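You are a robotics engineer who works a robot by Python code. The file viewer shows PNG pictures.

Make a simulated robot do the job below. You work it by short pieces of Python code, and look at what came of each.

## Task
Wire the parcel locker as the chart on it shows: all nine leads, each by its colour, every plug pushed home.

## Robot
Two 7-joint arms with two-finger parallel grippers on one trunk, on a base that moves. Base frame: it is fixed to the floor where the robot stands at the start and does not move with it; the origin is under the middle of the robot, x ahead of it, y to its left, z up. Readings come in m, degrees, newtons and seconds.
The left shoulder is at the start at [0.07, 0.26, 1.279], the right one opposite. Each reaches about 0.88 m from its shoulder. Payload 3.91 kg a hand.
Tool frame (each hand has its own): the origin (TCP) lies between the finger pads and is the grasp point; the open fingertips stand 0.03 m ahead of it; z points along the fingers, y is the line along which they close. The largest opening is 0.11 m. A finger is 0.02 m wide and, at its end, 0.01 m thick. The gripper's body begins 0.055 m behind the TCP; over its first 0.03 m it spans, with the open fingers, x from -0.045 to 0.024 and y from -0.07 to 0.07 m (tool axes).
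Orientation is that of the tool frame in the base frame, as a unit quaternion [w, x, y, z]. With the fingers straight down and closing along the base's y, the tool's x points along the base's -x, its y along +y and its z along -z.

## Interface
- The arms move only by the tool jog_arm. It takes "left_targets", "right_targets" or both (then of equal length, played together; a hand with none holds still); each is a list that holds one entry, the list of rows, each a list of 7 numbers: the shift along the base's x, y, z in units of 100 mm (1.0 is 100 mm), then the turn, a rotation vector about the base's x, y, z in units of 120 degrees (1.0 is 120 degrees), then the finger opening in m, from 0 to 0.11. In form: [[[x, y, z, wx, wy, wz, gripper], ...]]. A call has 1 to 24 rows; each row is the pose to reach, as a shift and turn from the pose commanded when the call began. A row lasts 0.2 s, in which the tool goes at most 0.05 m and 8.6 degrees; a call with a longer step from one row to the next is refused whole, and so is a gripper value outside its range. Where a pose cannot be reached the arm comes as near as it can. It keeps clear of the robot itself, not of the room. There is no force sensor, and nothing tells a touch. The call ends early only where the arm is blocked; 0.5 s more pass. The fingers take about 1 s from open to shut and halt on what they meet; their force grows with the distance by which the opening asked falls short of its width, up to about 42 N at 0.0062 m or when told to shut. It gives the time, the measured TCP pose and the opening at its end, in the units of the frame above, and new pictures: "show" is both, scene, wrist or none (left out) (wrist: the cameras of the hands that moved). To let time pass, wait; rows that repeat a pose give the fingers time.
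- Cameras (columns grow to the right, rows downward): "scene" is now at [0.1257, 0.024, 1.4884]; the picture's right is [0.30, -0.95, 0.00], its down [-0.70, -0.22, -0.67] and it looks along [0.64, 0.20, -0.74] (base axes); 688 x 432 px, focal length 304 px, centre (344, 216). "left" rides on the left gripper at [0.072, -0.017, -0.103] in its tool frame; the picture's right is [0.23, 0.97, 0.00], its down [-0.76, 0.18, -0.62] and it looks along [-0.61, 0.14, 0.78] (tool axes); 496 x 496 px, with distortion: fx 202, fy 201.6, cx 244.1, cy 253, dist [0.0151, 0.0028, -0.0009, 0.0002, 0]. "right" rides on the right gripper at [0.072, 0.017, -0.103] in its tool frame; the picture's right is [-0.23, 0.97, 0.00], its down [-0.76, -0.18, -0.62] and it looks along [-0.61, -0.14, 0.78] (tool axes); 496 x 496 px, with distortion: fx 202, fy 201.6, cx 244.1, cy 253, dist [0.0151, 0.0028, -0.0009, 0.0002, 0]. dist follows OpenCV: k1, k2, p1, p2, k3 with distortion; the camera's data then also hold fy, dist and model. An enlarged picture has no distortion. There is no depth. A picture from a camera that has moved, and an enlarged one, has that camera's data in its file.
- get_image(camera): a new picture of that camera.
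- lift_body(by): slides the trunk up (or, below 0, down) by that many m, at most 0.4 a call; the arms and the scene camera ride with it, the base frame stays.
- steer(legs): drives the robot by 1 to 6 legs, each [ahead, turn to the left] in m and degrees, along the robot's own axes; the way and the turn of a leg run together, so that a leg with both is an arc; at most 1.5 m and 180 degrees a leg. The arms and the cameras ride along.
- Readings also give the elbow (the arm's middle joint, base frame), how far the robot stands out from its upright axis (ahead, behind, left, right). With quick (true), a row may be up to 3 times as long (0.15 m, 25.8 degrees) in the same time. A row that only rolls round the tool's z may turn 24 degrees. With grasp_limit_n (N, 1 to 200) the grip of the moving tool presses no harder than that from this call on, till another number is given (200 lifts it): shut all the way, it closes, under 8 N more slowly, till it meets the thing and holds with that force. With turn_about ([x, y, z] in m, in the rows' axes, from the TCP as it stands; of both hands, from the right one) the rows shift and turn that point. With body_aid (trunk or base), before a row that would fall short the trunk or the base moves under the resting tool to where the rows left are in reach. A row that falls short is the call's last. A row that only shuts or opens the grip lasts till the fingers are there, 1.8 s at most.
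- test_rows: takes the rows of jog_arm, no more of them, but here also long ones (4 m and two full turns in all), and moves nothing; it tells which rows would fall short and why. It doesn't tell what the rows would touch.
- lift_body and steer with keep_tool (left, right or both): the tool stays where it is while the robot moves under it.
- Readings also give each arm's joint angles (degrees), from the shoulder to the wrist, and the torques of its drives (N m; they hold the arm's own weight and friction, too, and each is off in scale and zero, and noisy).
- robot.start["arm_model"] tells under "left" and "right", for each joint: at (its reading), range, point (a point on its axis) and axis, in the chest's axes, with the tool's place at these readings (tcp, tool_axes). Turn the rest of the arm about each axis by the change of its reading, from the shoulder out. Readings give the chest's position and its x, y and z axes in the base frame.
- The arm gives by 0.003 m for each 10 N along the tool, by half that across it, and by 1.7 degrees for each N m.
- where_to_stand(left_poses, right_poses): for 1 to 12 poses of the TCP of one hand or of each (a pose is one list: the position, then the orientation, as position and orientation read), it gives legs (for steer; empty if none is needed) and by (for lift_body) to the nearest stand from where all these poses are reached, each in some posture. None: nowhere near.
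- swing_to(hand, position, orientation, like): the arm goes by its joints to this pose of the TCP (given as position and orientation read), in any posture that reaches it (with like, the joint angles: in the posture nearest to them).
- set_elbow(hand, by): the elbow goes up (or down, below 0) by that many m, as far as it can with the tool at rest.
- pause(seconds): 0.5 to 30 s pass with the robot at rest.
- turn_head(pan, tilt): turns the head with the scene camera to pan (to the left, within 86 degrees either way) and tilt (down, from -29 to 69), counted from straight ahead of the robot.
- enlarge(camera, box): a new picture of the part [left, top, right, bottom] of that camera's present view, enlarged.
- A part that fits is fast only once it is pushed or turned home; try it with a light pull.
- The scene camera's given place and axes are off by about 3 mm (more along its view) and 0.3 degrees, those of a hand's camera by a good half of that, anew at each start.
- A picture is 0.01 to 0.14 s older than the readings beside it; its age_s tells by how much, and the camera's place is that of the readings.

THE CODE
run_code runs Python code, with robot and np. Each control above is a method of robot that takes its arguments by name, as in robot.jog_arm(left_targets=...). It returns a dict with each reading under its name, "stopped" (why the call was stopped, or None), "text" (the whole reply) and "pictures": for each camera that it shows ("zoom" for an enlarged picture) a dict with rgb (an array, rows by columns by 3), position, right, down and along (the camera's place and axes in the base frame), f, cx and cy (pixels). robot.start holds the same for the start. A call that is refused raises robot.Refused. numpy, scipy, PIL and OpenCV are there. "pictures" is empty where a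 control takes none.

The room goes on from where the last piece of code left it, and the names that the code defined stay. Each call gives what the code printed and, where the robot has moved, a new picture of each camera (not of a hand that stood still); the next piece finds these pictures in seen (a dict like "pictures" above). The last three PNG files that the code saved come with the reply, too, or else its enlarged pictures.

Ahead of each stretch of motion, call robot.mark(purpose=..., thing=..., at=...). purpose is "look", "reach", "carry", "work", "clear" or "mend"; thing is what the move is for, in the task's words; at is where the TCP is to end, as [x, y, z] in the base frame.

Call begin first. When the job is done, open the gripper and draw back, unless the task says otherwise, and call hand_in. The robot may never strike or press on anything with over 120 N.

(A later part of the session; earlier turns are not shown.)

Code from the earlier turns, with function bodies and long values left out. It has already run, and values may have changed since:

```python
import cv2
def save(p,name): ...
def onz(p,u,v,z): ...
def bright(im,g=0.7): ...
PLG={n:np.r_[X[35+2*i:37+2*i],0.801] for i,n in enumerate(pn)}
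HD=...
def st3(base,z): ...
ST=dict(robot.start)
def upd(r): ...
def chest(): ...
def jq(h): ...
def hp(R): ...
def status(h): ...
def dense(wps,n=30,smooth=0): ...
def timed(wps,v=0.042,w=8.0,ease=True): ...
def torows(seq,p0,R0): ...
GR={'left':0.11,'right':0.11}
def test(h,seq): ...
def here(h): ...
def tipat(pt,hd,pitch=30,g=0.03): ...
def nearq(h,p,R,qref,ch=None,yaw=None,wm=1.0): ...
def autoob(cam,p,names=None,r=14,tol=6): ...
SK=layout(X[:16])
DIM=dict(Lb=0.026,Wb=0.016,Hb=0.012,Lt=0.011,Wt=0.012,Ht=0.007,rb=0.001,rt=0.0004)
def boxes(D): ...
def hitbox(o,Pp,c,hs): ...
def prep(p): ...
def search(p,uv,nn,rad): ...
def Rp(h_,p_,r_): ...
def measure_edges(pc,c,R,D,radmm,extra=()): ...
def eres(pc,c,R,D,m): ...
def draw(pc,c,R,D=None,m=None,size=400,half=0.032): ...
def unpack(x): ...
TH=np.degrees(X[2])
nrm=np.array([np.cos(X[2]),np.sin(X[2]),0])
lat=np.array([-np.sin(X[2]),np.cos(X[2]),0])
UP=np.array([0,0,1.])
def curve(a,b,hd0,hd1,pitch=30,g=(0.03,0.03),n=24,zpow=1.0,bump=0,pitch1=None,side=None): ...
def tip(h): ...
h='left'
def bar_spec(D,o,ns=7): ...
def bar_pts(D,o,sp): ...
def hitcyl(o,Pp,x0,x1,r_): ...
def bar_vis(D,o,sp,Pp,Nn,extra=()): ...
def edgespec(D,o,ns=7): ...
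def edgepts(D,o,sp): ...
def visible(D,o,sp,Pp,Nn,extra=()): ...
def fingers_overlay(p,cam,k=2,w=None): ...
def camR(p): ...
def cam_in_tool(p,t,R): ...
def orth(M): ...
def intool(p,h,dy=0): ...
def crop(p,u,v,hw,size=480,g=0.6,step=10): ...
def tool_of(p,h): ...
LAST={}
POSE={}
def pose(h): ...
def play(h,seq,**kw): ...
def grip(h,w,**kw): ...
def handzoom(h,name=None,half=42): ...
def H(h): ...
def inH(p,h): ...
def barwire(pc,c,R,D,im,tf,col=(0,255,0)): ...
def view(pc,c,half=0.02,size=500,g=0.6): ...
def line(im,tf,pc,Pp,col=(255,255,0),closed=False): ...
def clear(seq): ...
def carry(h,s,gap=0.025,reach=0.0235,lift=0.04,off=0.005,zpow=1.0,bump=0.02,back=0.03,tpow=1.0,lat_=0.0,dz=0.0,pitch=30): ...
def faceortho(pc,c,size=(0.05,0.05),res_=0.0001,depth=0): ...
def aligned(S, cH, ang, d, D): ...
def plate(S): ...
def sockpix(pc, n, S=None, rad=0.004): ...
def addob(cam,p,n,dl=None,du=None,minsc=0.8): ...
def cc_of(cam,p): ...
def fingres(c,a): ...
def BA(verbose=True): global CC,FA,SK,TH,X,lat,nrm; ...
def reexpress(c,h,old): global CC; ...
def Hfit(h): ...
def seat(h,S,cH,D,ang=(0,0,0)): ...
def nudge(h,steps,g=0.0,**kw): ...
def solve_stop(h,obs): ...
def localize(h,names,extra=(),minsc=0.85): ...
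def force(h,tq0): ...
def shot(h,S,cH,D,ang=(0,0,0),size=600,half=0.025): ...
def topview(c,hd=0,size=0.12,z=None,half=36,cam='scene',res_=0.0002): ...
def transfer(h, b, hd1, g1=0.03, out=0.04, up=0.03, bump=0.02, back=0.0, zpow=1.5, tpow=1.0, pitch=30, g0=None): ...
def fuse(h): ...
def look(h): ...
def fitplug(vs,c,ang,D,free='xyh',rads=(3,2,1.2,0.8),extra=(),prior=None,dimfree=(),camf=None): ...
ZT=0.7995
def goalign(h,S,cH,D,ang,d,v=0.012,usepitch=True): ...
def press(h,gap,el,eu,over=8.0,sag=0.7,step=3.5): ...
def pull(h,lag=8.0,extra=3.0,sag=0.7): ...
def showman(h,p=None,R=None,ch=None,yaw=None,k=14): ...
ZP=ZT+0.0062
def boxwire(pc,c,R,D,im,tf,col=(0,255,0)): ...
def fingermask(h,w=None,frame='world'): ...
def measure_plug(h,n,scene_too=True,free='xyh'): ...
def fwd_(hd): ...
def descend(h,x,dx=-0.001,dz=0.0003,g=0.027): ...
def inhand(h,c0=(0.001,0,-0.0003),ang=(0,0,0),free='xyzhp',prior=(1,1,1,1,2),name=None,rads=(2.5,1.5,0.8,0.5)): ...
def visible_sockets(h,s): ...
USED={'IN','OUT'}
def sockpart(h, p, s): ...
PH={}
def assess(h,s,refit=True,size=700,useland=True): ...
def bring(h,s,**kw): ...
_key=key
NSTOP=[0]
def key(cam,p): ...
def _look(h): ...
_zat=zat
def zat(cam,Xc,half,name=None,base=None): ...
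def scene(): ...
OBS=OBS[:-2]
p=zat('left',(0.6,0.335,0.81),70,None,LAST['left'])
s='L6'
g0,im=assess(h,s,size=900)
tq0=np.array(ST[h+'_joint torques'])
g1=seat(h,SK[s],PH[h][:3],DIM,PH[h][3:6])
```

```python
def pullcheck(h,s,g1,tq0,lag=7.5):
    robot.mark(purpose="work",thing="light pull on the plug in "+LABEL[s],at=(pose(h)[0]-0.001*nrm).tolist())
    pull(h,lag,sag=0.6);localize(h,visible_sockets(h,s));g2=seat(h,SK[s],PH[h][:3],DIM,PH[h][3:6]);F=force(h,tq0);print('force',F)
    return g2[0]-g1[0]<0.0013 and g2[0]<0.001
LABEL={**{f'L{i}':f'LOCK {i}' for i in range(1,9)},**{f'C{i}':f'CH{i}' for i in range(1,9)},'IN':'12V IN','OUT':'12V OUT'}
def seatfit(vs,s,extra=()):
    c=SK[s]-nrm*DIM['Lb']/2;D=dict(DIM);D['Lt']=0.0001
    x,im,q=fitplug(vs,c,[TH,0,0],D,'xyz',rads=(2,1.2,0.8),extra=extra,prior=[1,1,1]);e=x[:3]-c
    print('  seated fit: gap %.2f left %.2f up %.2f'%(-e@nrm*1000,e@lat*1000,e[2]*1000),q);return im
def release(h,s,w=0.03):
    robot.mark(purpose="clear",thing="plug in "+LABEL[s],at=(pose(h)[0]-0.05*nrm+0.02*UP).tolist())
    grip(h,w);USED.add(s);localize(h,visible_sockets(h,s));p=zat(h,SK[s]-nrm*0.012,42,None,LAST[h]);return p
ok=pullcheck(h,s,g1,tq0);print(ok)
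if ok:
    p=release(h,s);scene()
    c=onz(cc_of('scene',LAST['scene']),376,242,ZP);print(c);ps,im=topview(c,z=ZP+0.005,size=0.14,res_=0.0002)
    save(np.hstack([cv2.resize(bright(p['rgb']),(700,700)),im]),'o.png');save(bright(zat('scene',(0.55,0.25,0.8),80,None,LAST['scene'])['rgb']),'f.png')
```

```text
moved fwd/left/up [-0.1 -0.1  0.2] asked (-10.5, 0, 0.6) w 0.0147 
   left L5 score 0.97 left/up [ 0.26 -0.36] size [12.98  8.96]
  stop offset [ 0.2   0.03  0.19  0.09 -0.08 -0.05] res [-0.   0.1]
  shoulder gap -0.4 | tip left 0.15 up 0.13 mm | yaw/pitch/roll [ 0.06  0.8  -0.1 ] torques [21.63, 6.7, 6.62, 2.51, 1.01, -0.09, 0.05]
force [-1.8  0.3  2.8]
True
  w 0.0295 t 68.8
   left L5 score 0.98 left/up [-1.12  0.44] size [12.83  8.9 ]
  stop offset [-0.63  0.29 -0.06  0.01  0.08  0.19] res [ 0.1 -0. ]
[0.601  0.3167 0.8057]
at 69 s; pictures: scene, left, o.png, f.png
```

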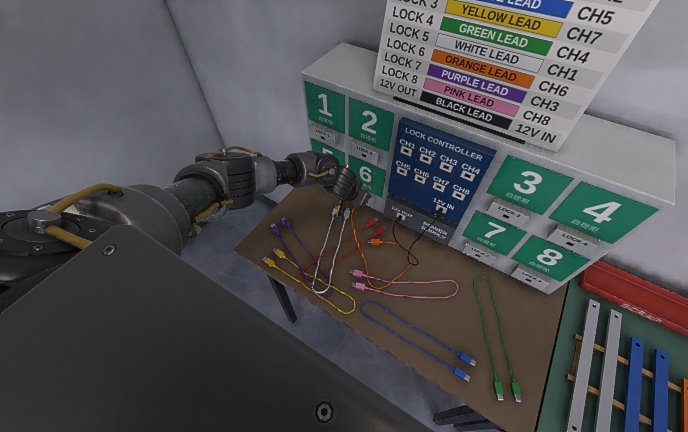

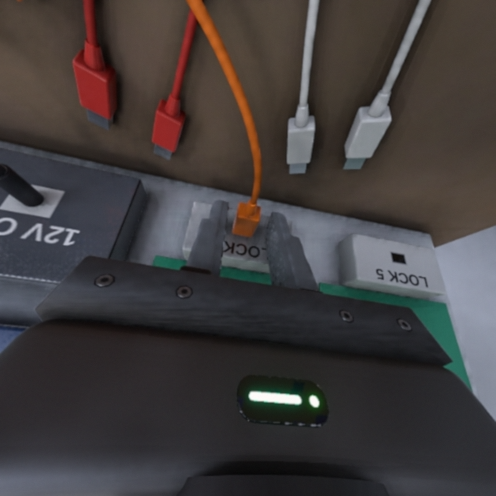

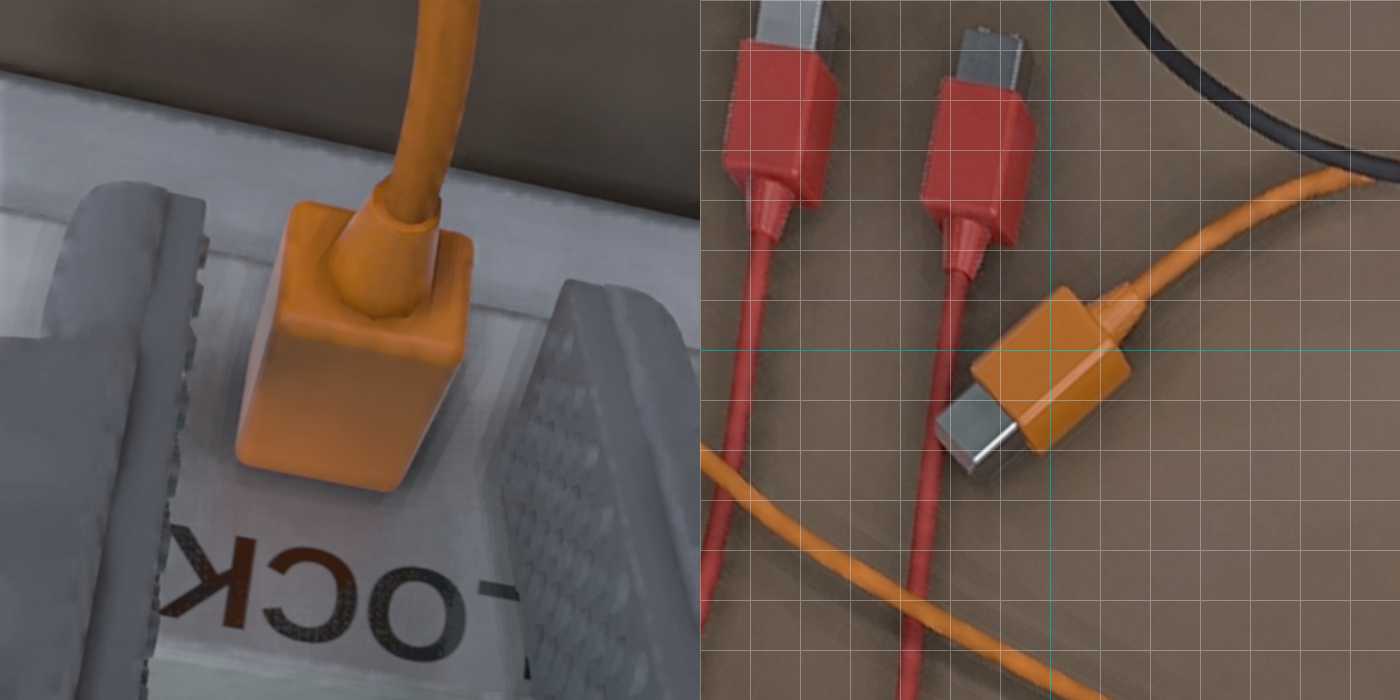

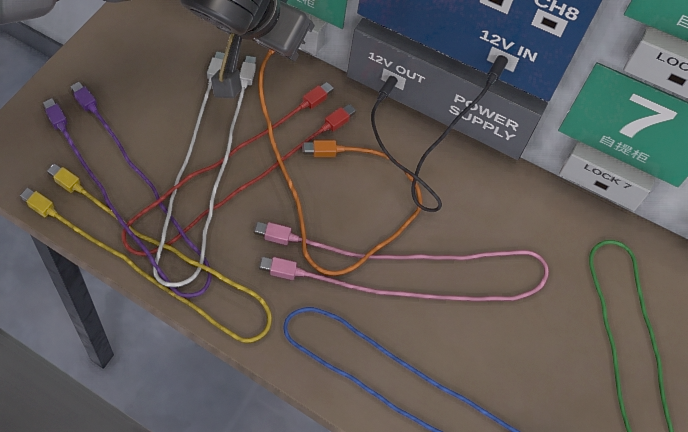

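```python
x,im,q=fitplug([('scene',ps)],np.r_[0.5998,0.318,ZP],[132,0,0],DIM,'xyh');print(x,q);PLG['o1']=x[:3].copy();HD['o1']=x[3]
def footprint(im,c0,res_,pt,hd,w,col):
    n=im.shape[0];f_=fwd_(hd);l_=np.cross(UP,f_)
    for s_ in(1,-1):
        P_=[np.array(pt)+f_*a+l_*s_*(w/2+b) for a,b in((-0.0115,0.0005),(0.0087,0.0005),(0.0087,0.011),(-0.0115,0.011))]
        q=np.array([[n/2-(p[1]-c0[1])/res_,n/2-(p[0]-c0[0])/res_] for p in P_]);cv2.polylines(im,[np.round(q).astype(np.int32)],True,col,1,cv2.LINE_AA)
ps2,tv=topview(c,z=ZT+0.004,size=0.16,res_=0.0002,half=40)
a_=np.array([0.5945,0.316,ZP+0.001]);b_=np.array([0.579,0.311,ZP+0.001])
footprint(tv,c,0.0002,a_,75,0.05,(255,255,0));footprint(tv,c,0.0002,b_,75,0.026,(0,255,0));save(np.hstack([tv,cv2.resize(im,(800,800))]),'o.png')
pre=a_+UP*0.034
w=transfer(h,pre,75,g1=0.05,out=0.05,up=0.025,bump=0.01,back=0.02)
w2=[tipat(a_,75),tipat(b_,75),tipat(b_+UP*0.04,75)]+curve(b_+UP*0.04,SK['C6']-0.05*nrm,75,TH,zpow=1.5,side=-0.03*nrm)+[tipat(SK['C6']-0.005*nrm,TH)]
print(clear(timed(w)),clear(w2[:1]),test(h,timed(w+w2)))
```

```text
[  0.5995   0.318    0.8057 131.5097   0.       0.    ] (0.43, 46, array([0.1 , 0.09, 0.43]))
hand clears face 33 mm, table 95 mm hand clears face 36 mm, table 61 mm every row is in reach
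at 69 s; pictures: scene, o.png
```

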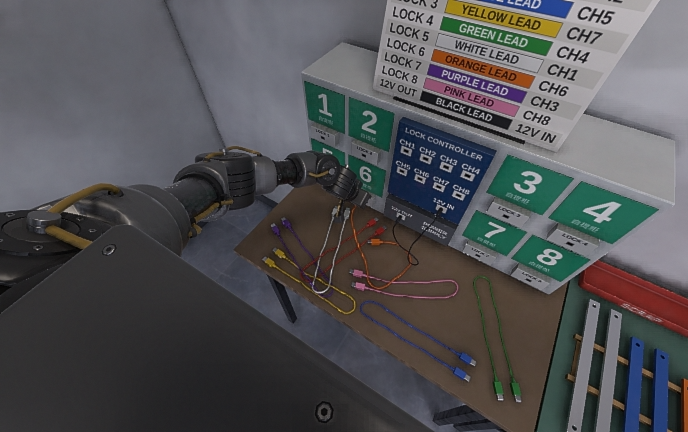

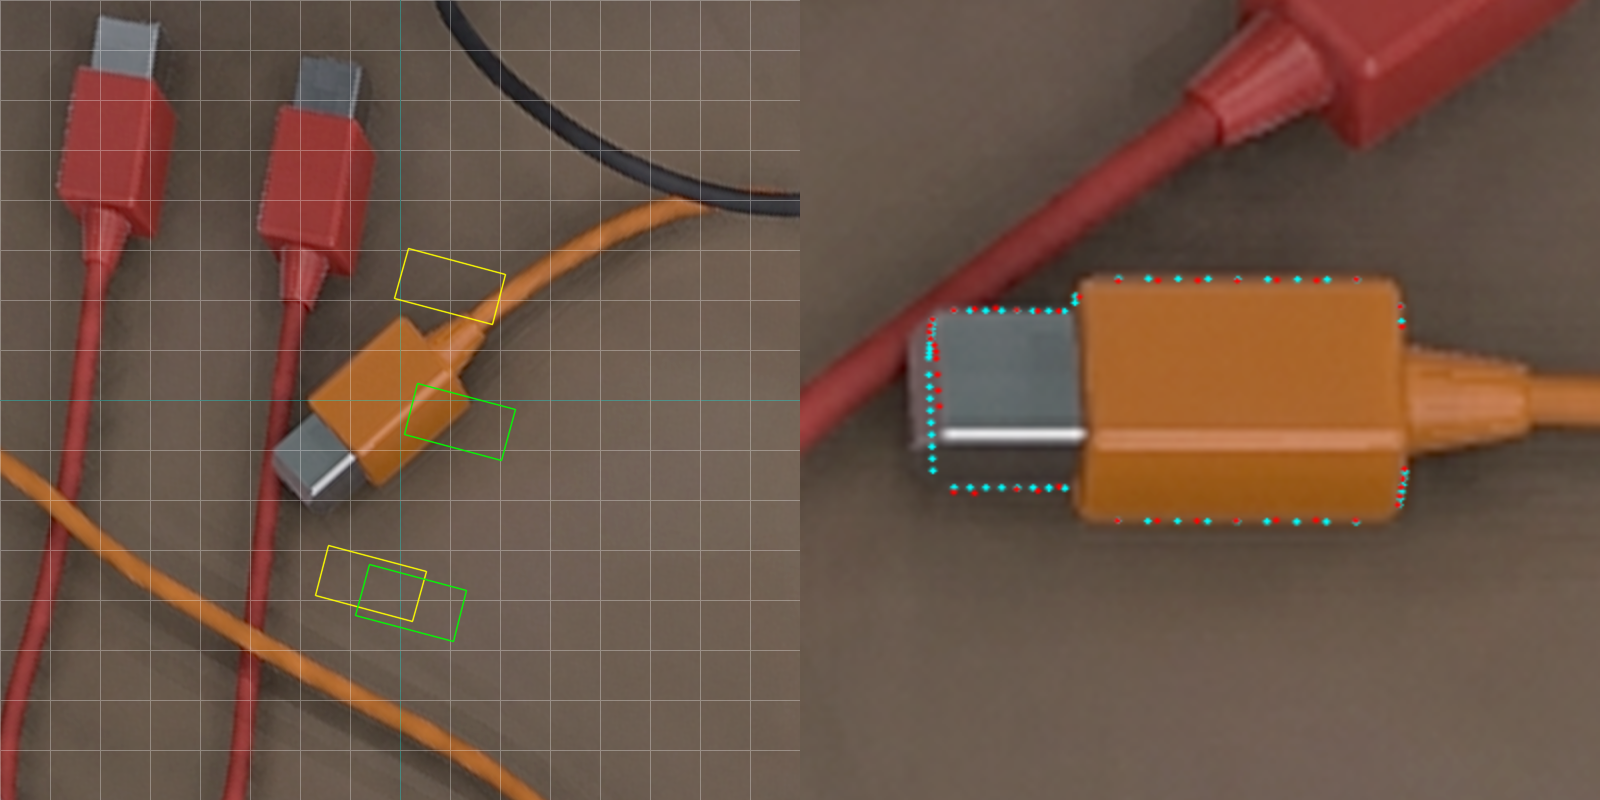

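```python
a_=np.array([0.5965,0.3205,ZP+0.001]);b_=np.array([0.578,0.314,ZP+0.001]);pre=a_+UP*0.03
w=transfer(h,pre,75,g1=0.05,out=0.05,up=0.03,bump=0.01,back=0.02,zpow=2.5)
robot.mark(purpose="reach",thing="orange lead, second plug",at=tipat(a_,75)[0].tolist())
play(h,timed(w));status(h)
x,im=measure_plug(h,'o1',free='xyzh')
p=zat(h,PLG['o1'],80,None,LAST[h]);pc=cc_of(h,p);im2,tf=view(pc,PLG['o1'],0.05,800)
f_=fwd_(75);l_=np.cross(UP,f_)
for s_ in(1,-1): line(im2,tf,pc,[np.r_[a_[:2],ZT+0.002]+(x[:3]-PLG['o1'])+f_*a+l_*s_*(0.025+b) for a,b in((-0.0115,0.0005),(0.0087,0.0005),(0.0087,0.011),(-0.0115,0.011))],closed=True)
save(np.hstack([im2,cv2.resize(im,(800,800))]),'o.png')
```

```text
err mm fwd/left/up: cam [-0.8 -2.5  0. ] reading [-0.8 -1.4 -0.2] rot [ 0.25  0.36 -0.17] w 0.0495
left tcp [0.5948 0.3046 0.8627] tip [0.5986 0.3189 0.8366] head/pitch/roll [74.83 29.64  0.25] w 0.0495 q [40.7, 8.3, -52.4, 51.5, -43.7, -79.8, 146.8] chest [ 0.0585 -0.008   1.4217] 10.21 t 71.4
   o1 shift mm [ 0.5 -0.1  0.6] ang [132.   0.   0.] (0.35, 61, array([0.04, 0.29, 0.23, 0.24]))
at 72 s; pictures: scene, left, o.png
```

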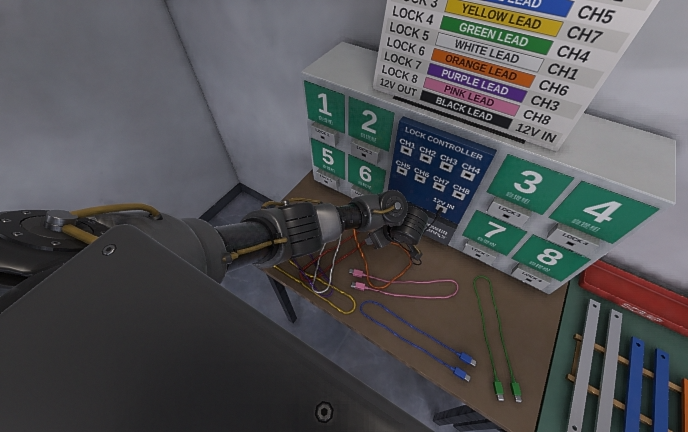

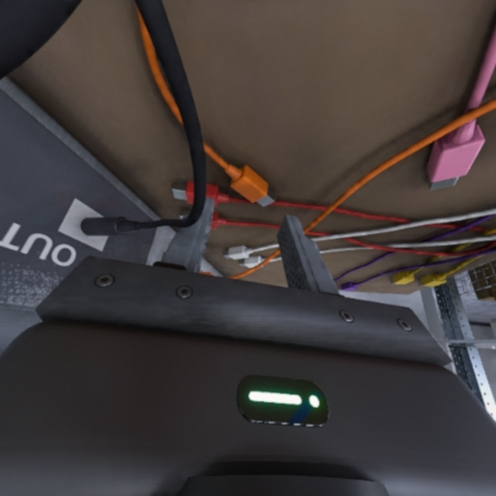

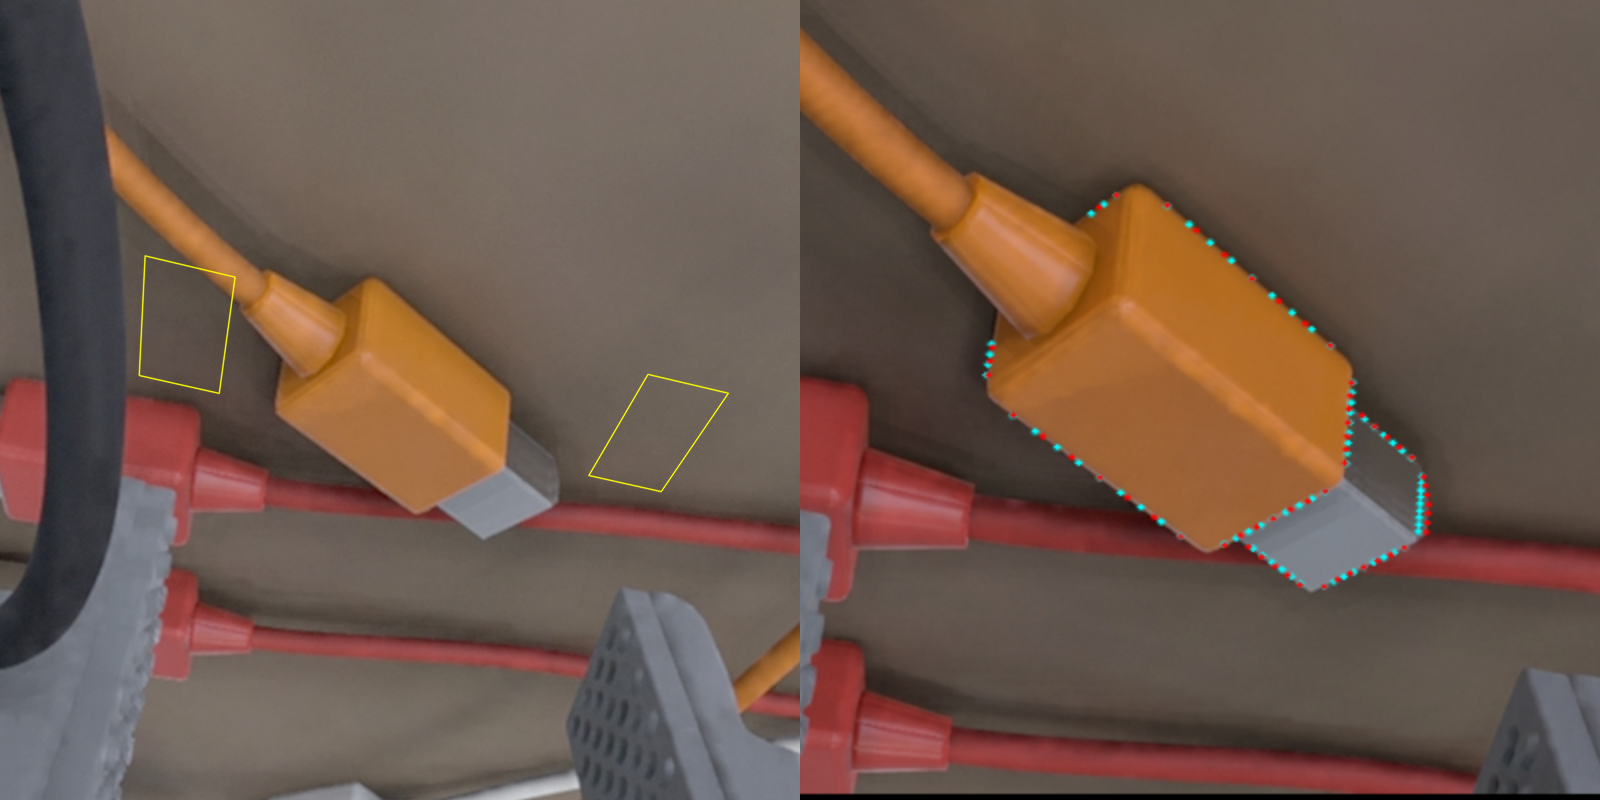

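```python
d=x[:3]-PLG['o1'];a2=a_+d+[0,-0.0015,0.0003];b2=b_+d+[0,-0.001,0.0003]
w=[here(h),tipat(a2+UP*0.012,75,g=0.05),tipat(a2,75,g=0.05),tipat(b2,75,g=0.027)]
seq=timed(w[:3],v=0.016)+timed(w[2:],v=0.006)
play(h,seq);status(h)
p=handzoom(h,half=55);save(crop(p,248,248,248,900,step=100),'o.png')
```

```text
err mm fwd/left/up: cam [-1.1  3.  -0.1] reading [-1.   3.1 -0.4] rot [-0.05 -0.28  0.16] w 0.0299
left tcp [0.5714 0.2981 0.8334] tip [0.5753 0.3127 0.8075] head/pitch/roll [75.16 30.28 -0.05] w 0.0299 q [38.5, 8.9, -57.7, 51.9, -40.4, -77.5, 149.2] chest [ 0.0584 -0.0078  1.4215] 10.2 t 74.4
at 75 s; pictures: scene, left, o.png
```

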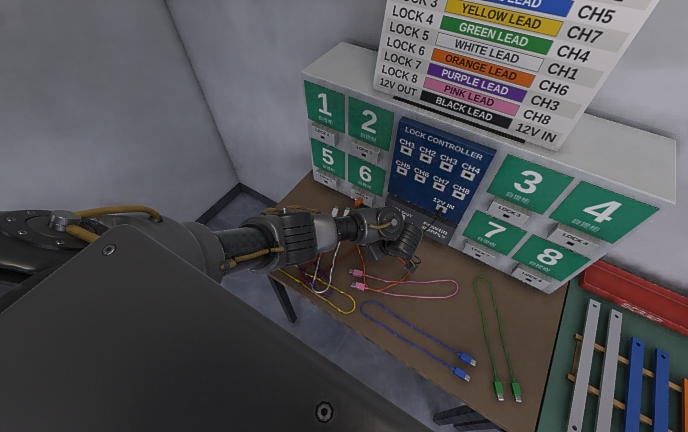

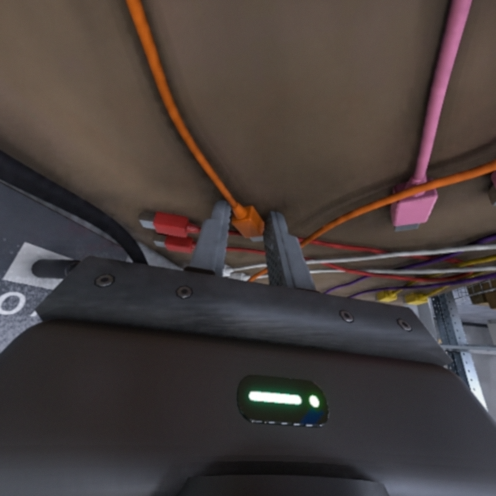

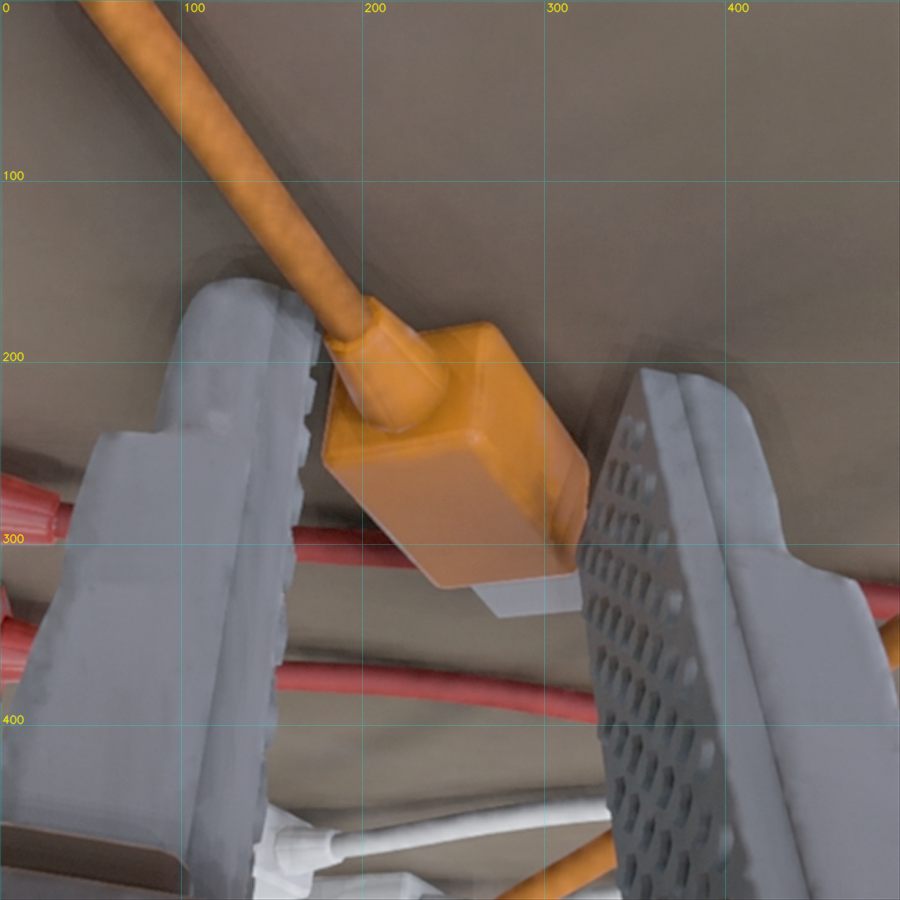

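```python
look(h);p=handzoom(h);best=None
for a0 in(22,28,34):
    x,im,q=fitplug([(h,p)],np.array([0.002,0.0,-0.001]),[a0,0,0],DIM,'xyzh',rads=(3,2.5,1.5,0.8),extra=[fingermask(h,0.027,frame='hand')],prior=(3,3,0.7,10),camf=lambda cam,p:inH(p,cam));print(x,q)
    if best is None or q[0]<best[2][0]: best=(x,im,q)
x=best[0];save(cv2.resize(best[1],(800,800)),'o.png');o,RH=H(h);print(o+RH@x[:3],hp(pose(h)[1])[0]+x[3])
```

```text
[ 0.0011 -0.0022 -0.0013 30.6772  0.      0.    ] (1.65, 30, array([1.09, 0.26, 0.56, 0.48]))
[ 0.001  -0.0023 -0.0013 35.8342  0.      0.    ] (0.26, 24, array([0.62, 0.16, 0.32, 0.68]))
[ 0.0076  0.0024 -0.0014 36.0828  0.      0.    ] (0.37, 40, array([0.39, 0.09, 0.21, 0.22]))
[0.5778 0.3131 0.8062] 110.99554061447837
at 75 s; pictures: o.png
```

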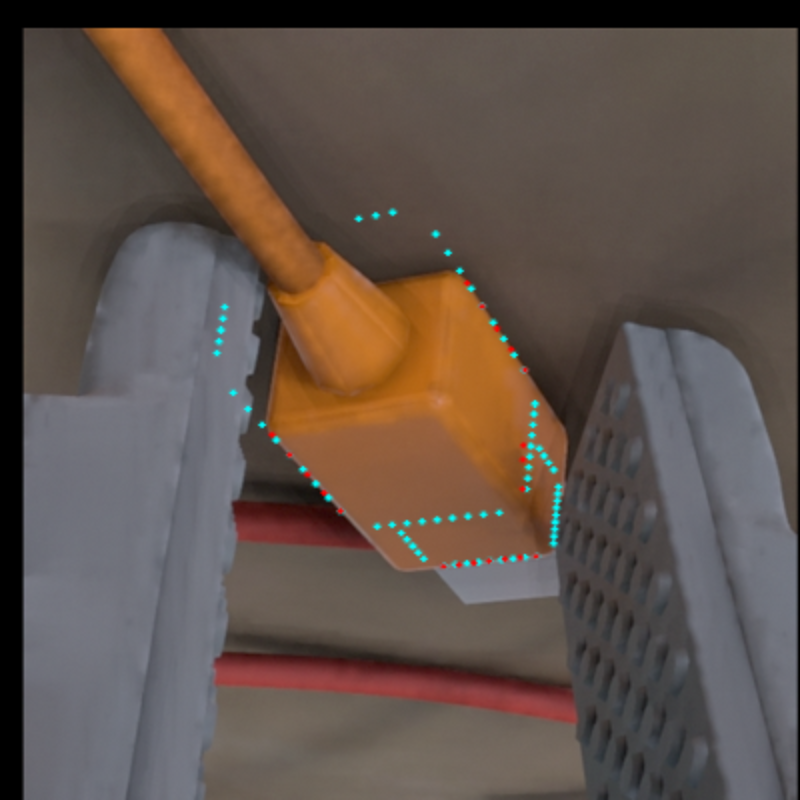

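```python
_fitplug=fitplug
def inliers(vs,x,D,extra,camf):
    n=0;tot=0
    for cam,p in vs:
        pc=camf(cam,p);R=Rp(*x[3:6]);m=measure_edges(pc,x[:3],R,D,0.8,extra);r_=eres(pc,x[:3],R,D,m);n+=np.exp(-0.5*(r_/1.5)**2).sum()
    return n
def robustfit(vs,c,ang,D,free,extra=(),prior=None,camf=None,spread=0.004,dh=6,rads=(3,2,1.2,0.7),n=7):
    camf=camf or cc_of;f_=fwd_(ang[0]);l_=np.cross(UP,f_);best=None
    for a,b,dd in [(0,0,0),(1,0,0),(-1,0,0),(0,1,0),(0,-1,0),(0,0,1),(0,0,-1),(2,0,0),(-2,0,0),(1,1,0),(1,-1,0),(-1,1,0),(-1,-1,0)][:n]:
        try: x,im,q=fitplug(vs,np.array(c)+spread*(a*f_+b*l_),[ang[0]+dd*dh,ang[1],ang[2]],D,free,rads=rads,extra=extra,prior=prior,camf=camf)
        except Exception as e: continue
        sc=inliers(vs,x,D,extra,camf)
        if best is None or sc>best[0]+0.5: best=(sc,x,im,q)
    return best[1],best[2],(round(best[0],1),)+best[3]
def measure_plug(h,n,free='xyzh',prior=None,half=42,**kw):
    c=PLG[n];vs=[(h,zat(h,c,half,None,LAST[h]))]
    x,im,q=robustfit(vs,c,[HD[n],0,0],DIM,free,extra=[fingermask(h)],prior=prior or [dict(x=5,y=5,z=1.0,h=10,p=3,r=3)[k] for k in free],**kw)
    print('  ',n,'at',x[:3],'shift mm',((x[:3]-c)*1000).round(1),'ang',x[3:6].round(1),q);return x,im
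PLG['o1']=np.r_[(o+RH@[0.0076,0.0024,0])[:2],ZP];HD['o1']=111;ST['left_gripper_width']=0.027
x,im=measure_plug(h,'o1',free='xyzhpr',half=50)
look('right');p=zat('right',x[:3],42,None,LAST['right']);im2=draw(cc_of('right',p),x[:3],Rp(*x[3:6]),half=0.05)
save(cv2.resize(np.hstack([im,im2]),(1400,700)),'o.png')
```

```text
o1 at [0.5748 0.3205 0.8063] shift mm [-0.1 -0.2  0.6] ang [111.1   0.   -1.2] (np.float64(35.3), 0.22, 42, array([0.07, 0.42, 0.25, 0.26, 0.28, 0.69]))
at 75 s; pictures: o.png
```

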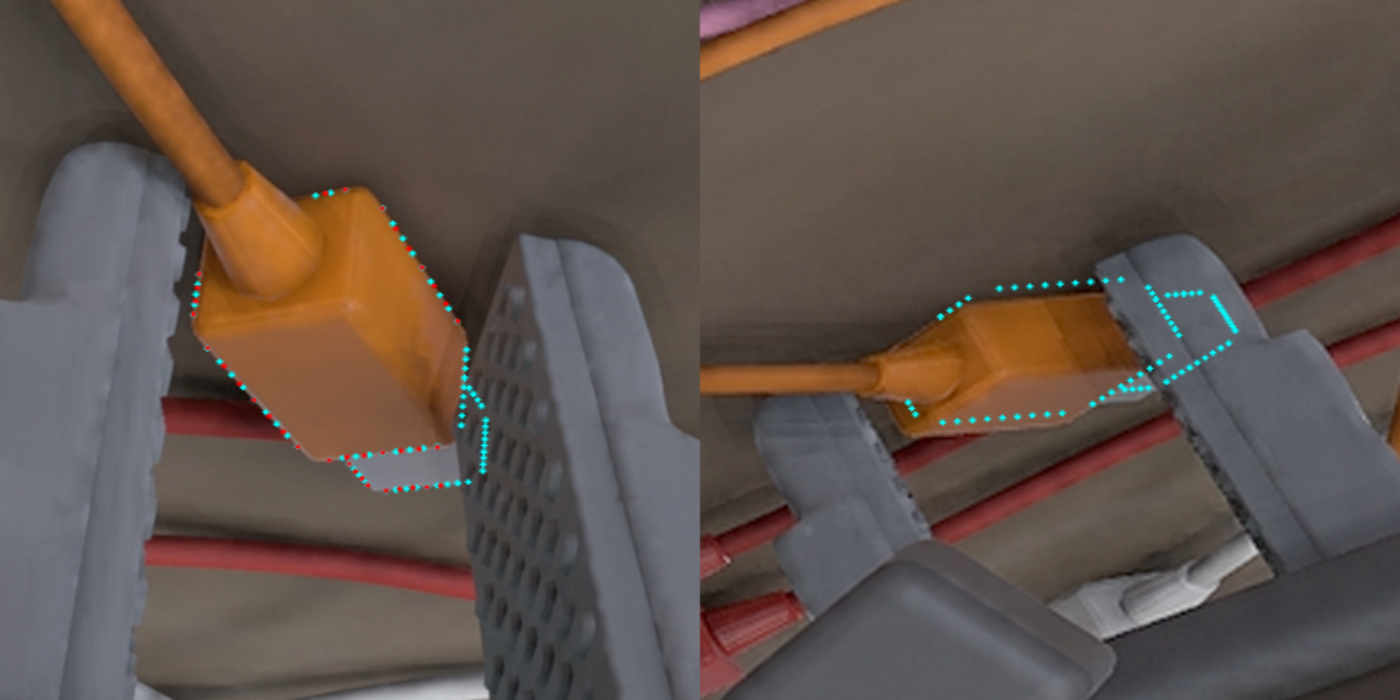

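```python
c=x[:3]-fwd_(111)*0.0015+UP*0.0008;w=[here(h),tipat(c,107,g=0.027)];seq=timed(w,v=0.01,w=7);print(clear(seq),test(h,seq))
play(h,seq);status(h)
def inhand(h,c0=(0.001,0,-0.0003),ang=(0,0,0),free='xyzhp',prior=(1,1,1,1,2),name=None,rads=(2.5,1.5,0.8,0.5),n=1,spread=0.002,w=None):
    p=handzoom(h,name);x,im,q=robustfit([(h,p)],np.array(c0,float),list(ang),DIM,free,rads=rads,extra=[fingermask(h,w,frame='hand')],prior=prior,camf=lambda cam,p:inH(p,cam),n=n,spread=spread,dh=3)
    print('  in hand mm',(x[:3]*1000).round(2),'ang',x[3:6].round(2),q);return x,im
xa,ima=inhand(h,(0.0015,0,-0.0005),(4,0,0),prior=(2,2,1,4,2),n=7,w=0.027);save(cv2.resize(ima,(800,800)),'o.png')
```

```text
hand clears face 36 mm, table 61 mm every row is in reach
  err mm fwd/left/up: cam [ 0.4 -1.3  0. ] reading [ 1.1 -2.  -0. ] rot [ 0.17 -0.01 -0.24] w 0.027
left tcp [0.581  0.3055 0.8331] tip [0.5766 0.3199 0.8071] head/pitch/roll [106.76  30.02   0.17] w 0.027 q [43.0, -1.8, -42.8, 27.3, -22.3, -81.6, 148.6] chest [ 0.0585 -0.0081  1.4218] 10.21 t 76.1
  in hand mm [ 4.62 -0.8  -1.69] ang [17.67  0.28  0.  ] (np.float64(47.1), 0.16, 55, array([0.41, 0.06, 0.24, 0.17, 0.3 ]))
at 76 s; pictures: scene, left, o.png
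```

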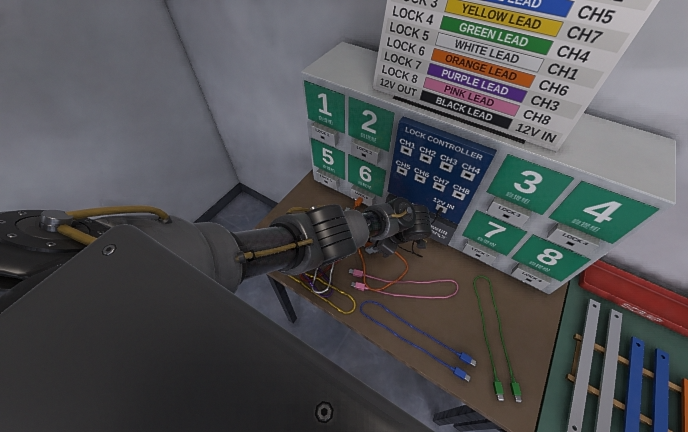

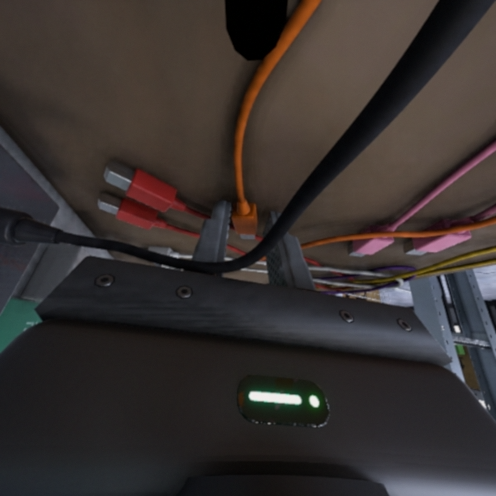

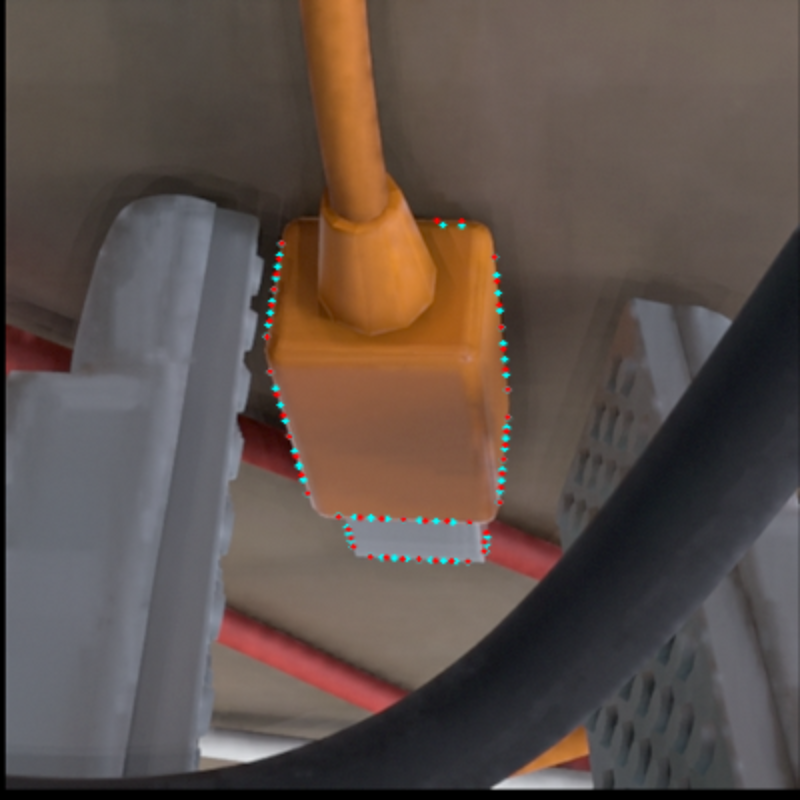

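```python
look('right');scene()
p=zat('right',(0.6,0.2,0.87),42,None,LAST['right']);ps=zat('scene',(0.61,0.2,0.87),36,None,LAST['scene'])
save(np.hstack([cv2.resize(bright(p['rgb']),(700,700)),cv2.resize(bright(ps['rgb']),(1115,700))]),'o.png')
```

```text
at 76 s; pictures: o.png
```

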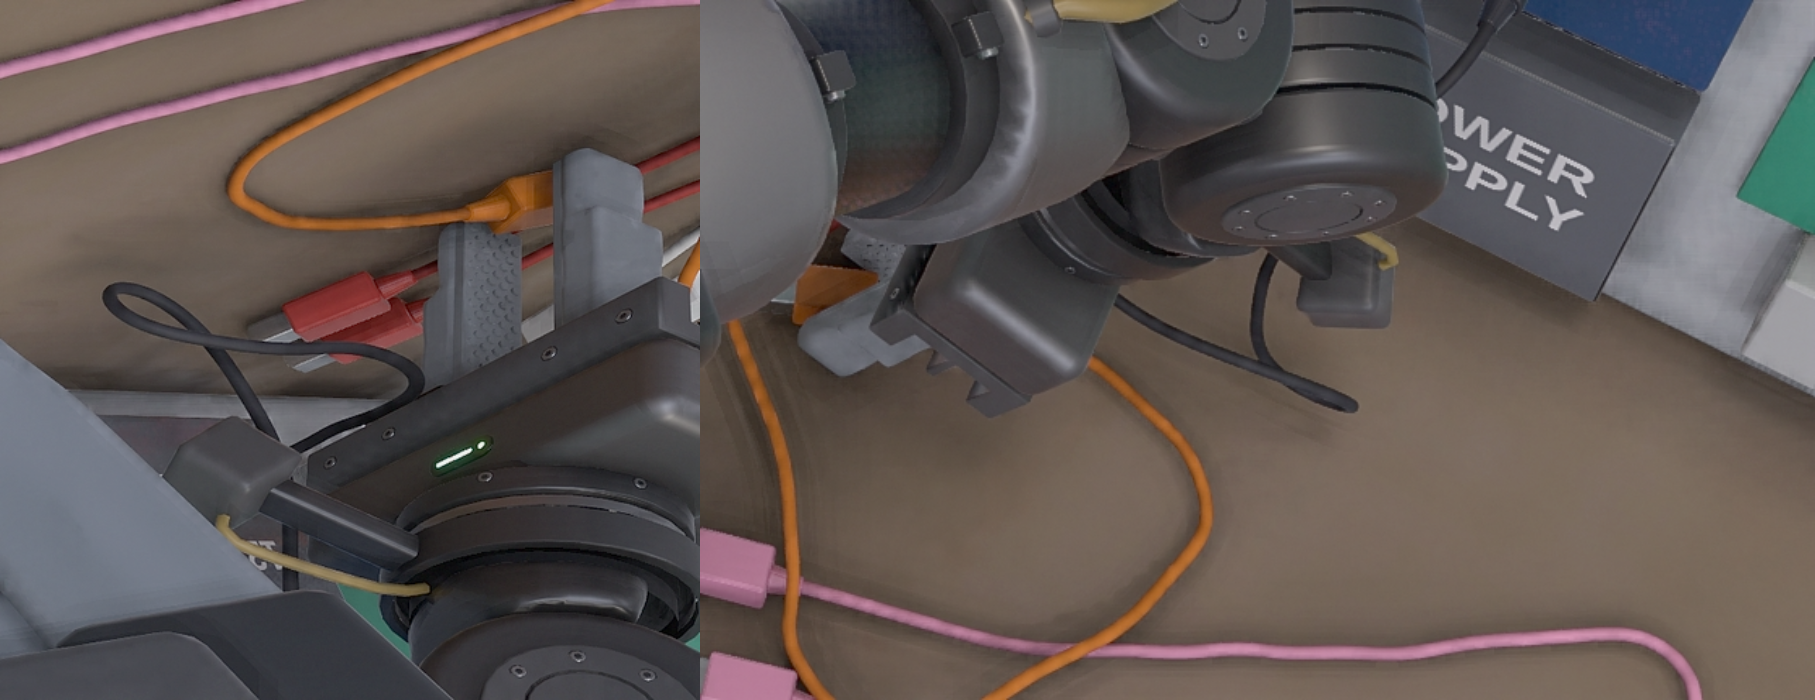

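```python
o,RH=H(h);d=RH@[0.003,0,-0.0008]
r=upd(robot.jog_arm(left_targets=[[[*map(float,d*10),0,0,0,0.026],[*map(float,d*10),0,0,0,0.02],[*map(float,d*10),0,0,0,0.0]]]));GR[h]=0;look(h);status(h)
xb,imb=inhand(h,(0.0015,0,-0.0008),(0.5,0,0),prior=(2,0.5,1,1,3),n=3);print(xb)
look('right');p=zat('right',tip(h),42,None,LAST['right']);pc=cc_of('right',p);o,RH=H(h);im3=draw(pc,o+RH@xb[:3],RH@Rp(*xb[3:6]))
save(cv2.resize(np.hstack([imb,im3]),(1400,700)),'o.png')
```

```text
left tcp [0.58   0.3085 0.8314] tip [0.5755 0.3228 0.8054] head/pitch/roll [106.84  30.02   0.22] w 0.0145 q [42.8, -1.5, -43.0, 27.6, -22.3, -81.4, 148.5] chest [ 0.0584 -0.0079  1.4218] 10.21 t 77.8
  in hand mm [ 1.11 -0.35  1.13] ang [-0.15 -0.8   0.  ] (np.float64(12.3), 0.22, 18, array([1.18, 0.26, 0.75, 0.32, 0.59]))
[ 0.0011 -0.0004  0.0011 -0.153  -0.804   0.    ]
at 78 s; pictures: scene, left, o.png
```

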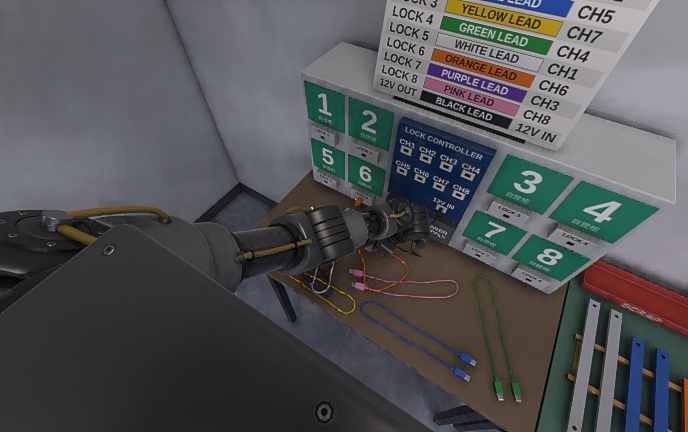

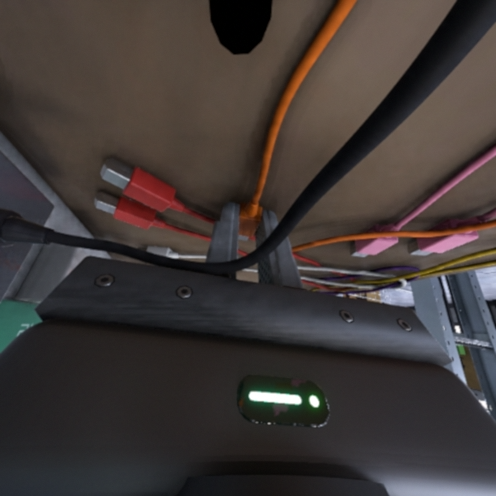

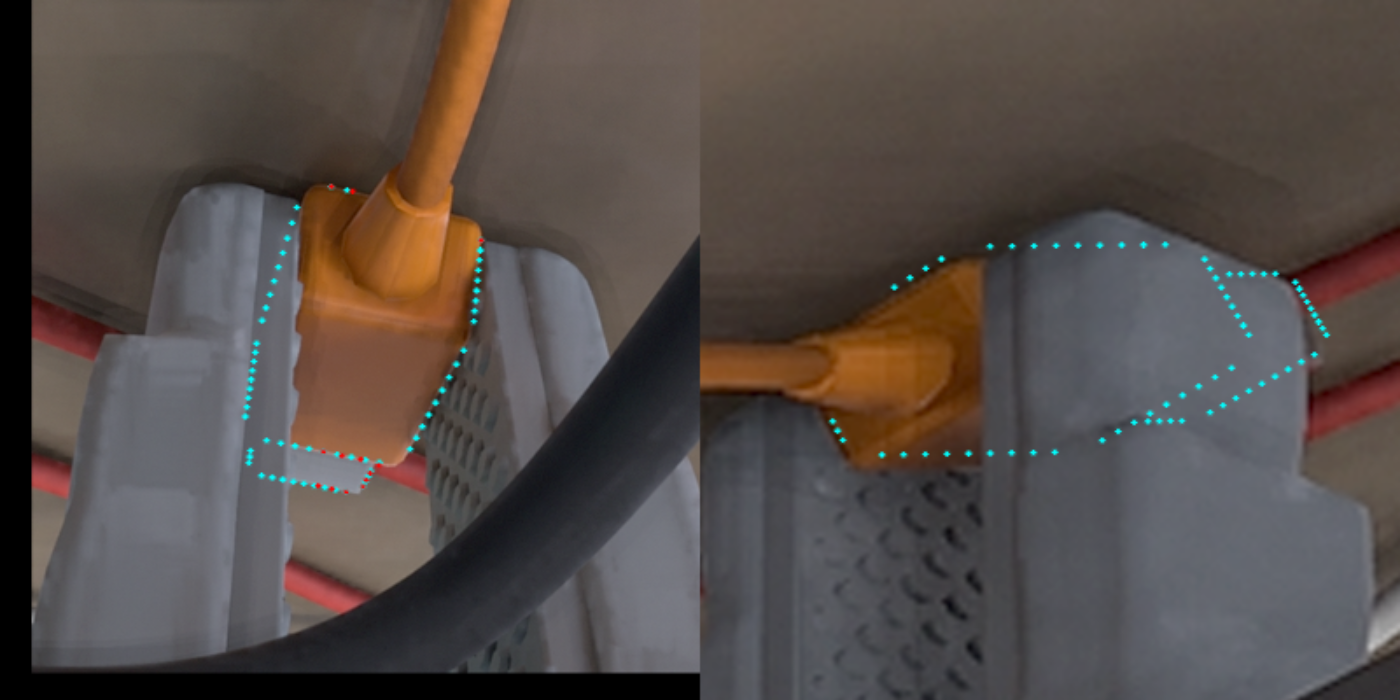

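```python
xb,imb=inhand(h,(0.0025,0.0,0.0003),(0.6,-0.5,0),free='xzp',prior=(1,0.6,3));PH[h]=xb
s='C6';seq,ok=bring(h,s,lift=0.025,bump=0.0,back=0.05,zpow=1.7,tpow=0.8)
if ok:
    robot.mark(purpose="carry",thing="orange lead to CH6",at=seq[-1][0].tolist())
    play(h,seq);status(h);g,im=assess(h,s,size=900);save(im,'o.png')
```

```text
in hand mm [2.46 0.   0.24] ang [ 0.6  -1.55  0.  ] (np.float64(7.9), 0.48, 15, array([0.67, 0.44, 0.43]))
14 hand clears face 40 mm, table 72 mm
every row is in reach
  err mm fwd/left/up: cam [-1.3 -0.3  0.9] reading [-0.9  0.1  0.1] rot [-0.22  0.05 -0.03] w 0.0145
left tcp [0.6405 0.2578 1.0708] tip [0.6553 0.2601 1.0448] head/pitch/roll [ 9.12 29.95 -0.22] w 0.0145 q [30.8, -6.7, 3.6, 91.8, -69.7, -96.5, 65.2] chest [ 0.0586 -0.008   1.4216] 10.21 t 81.1
  in hand mm [ 2.46 -0.22  0.28] ang [ 0.51 -1.7   0.  ] (np.float64(11.9), 0.18, 16, array([0.15, 0.06, 0.33, 0.27]))
   left C7 score 0.96 left/up [-1.22  0.99] size [13.13  8.91]
   left C8 score 0.94 left/up [-1.3   1.01] size [13.22  8.99]
   left L2 score 0.97 left/up [-1.31  0.75] size [12.9   8.94]
  stop offset [-0.2   1.18 -0.87  0.66  0.36  0.09] res [-0.2 -0.3  0.4 -0.2  0.   0.3]
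   socket C6 edges {'L': np.float64(0.12), 'T': np.float64(-0.02)}
  stop offset [-0.14  1.07 -0.88  0.8   0.37  0.38] res [ 0.2 -0.3  0.6 -0.1  0.2  0.3 -0.4 -0.  -0.4 -0. ]
  shoulder gap 31.9 | tip left -5.72 up 1.74 mm | yaw/pitch/roll [ 0.51 -1.64 -0.17] torques [19.21, -1.93, -0.19, 5.82, 0.59, 0.33, 0.15]
at 83 s; pictures: scene, left, o.png
```

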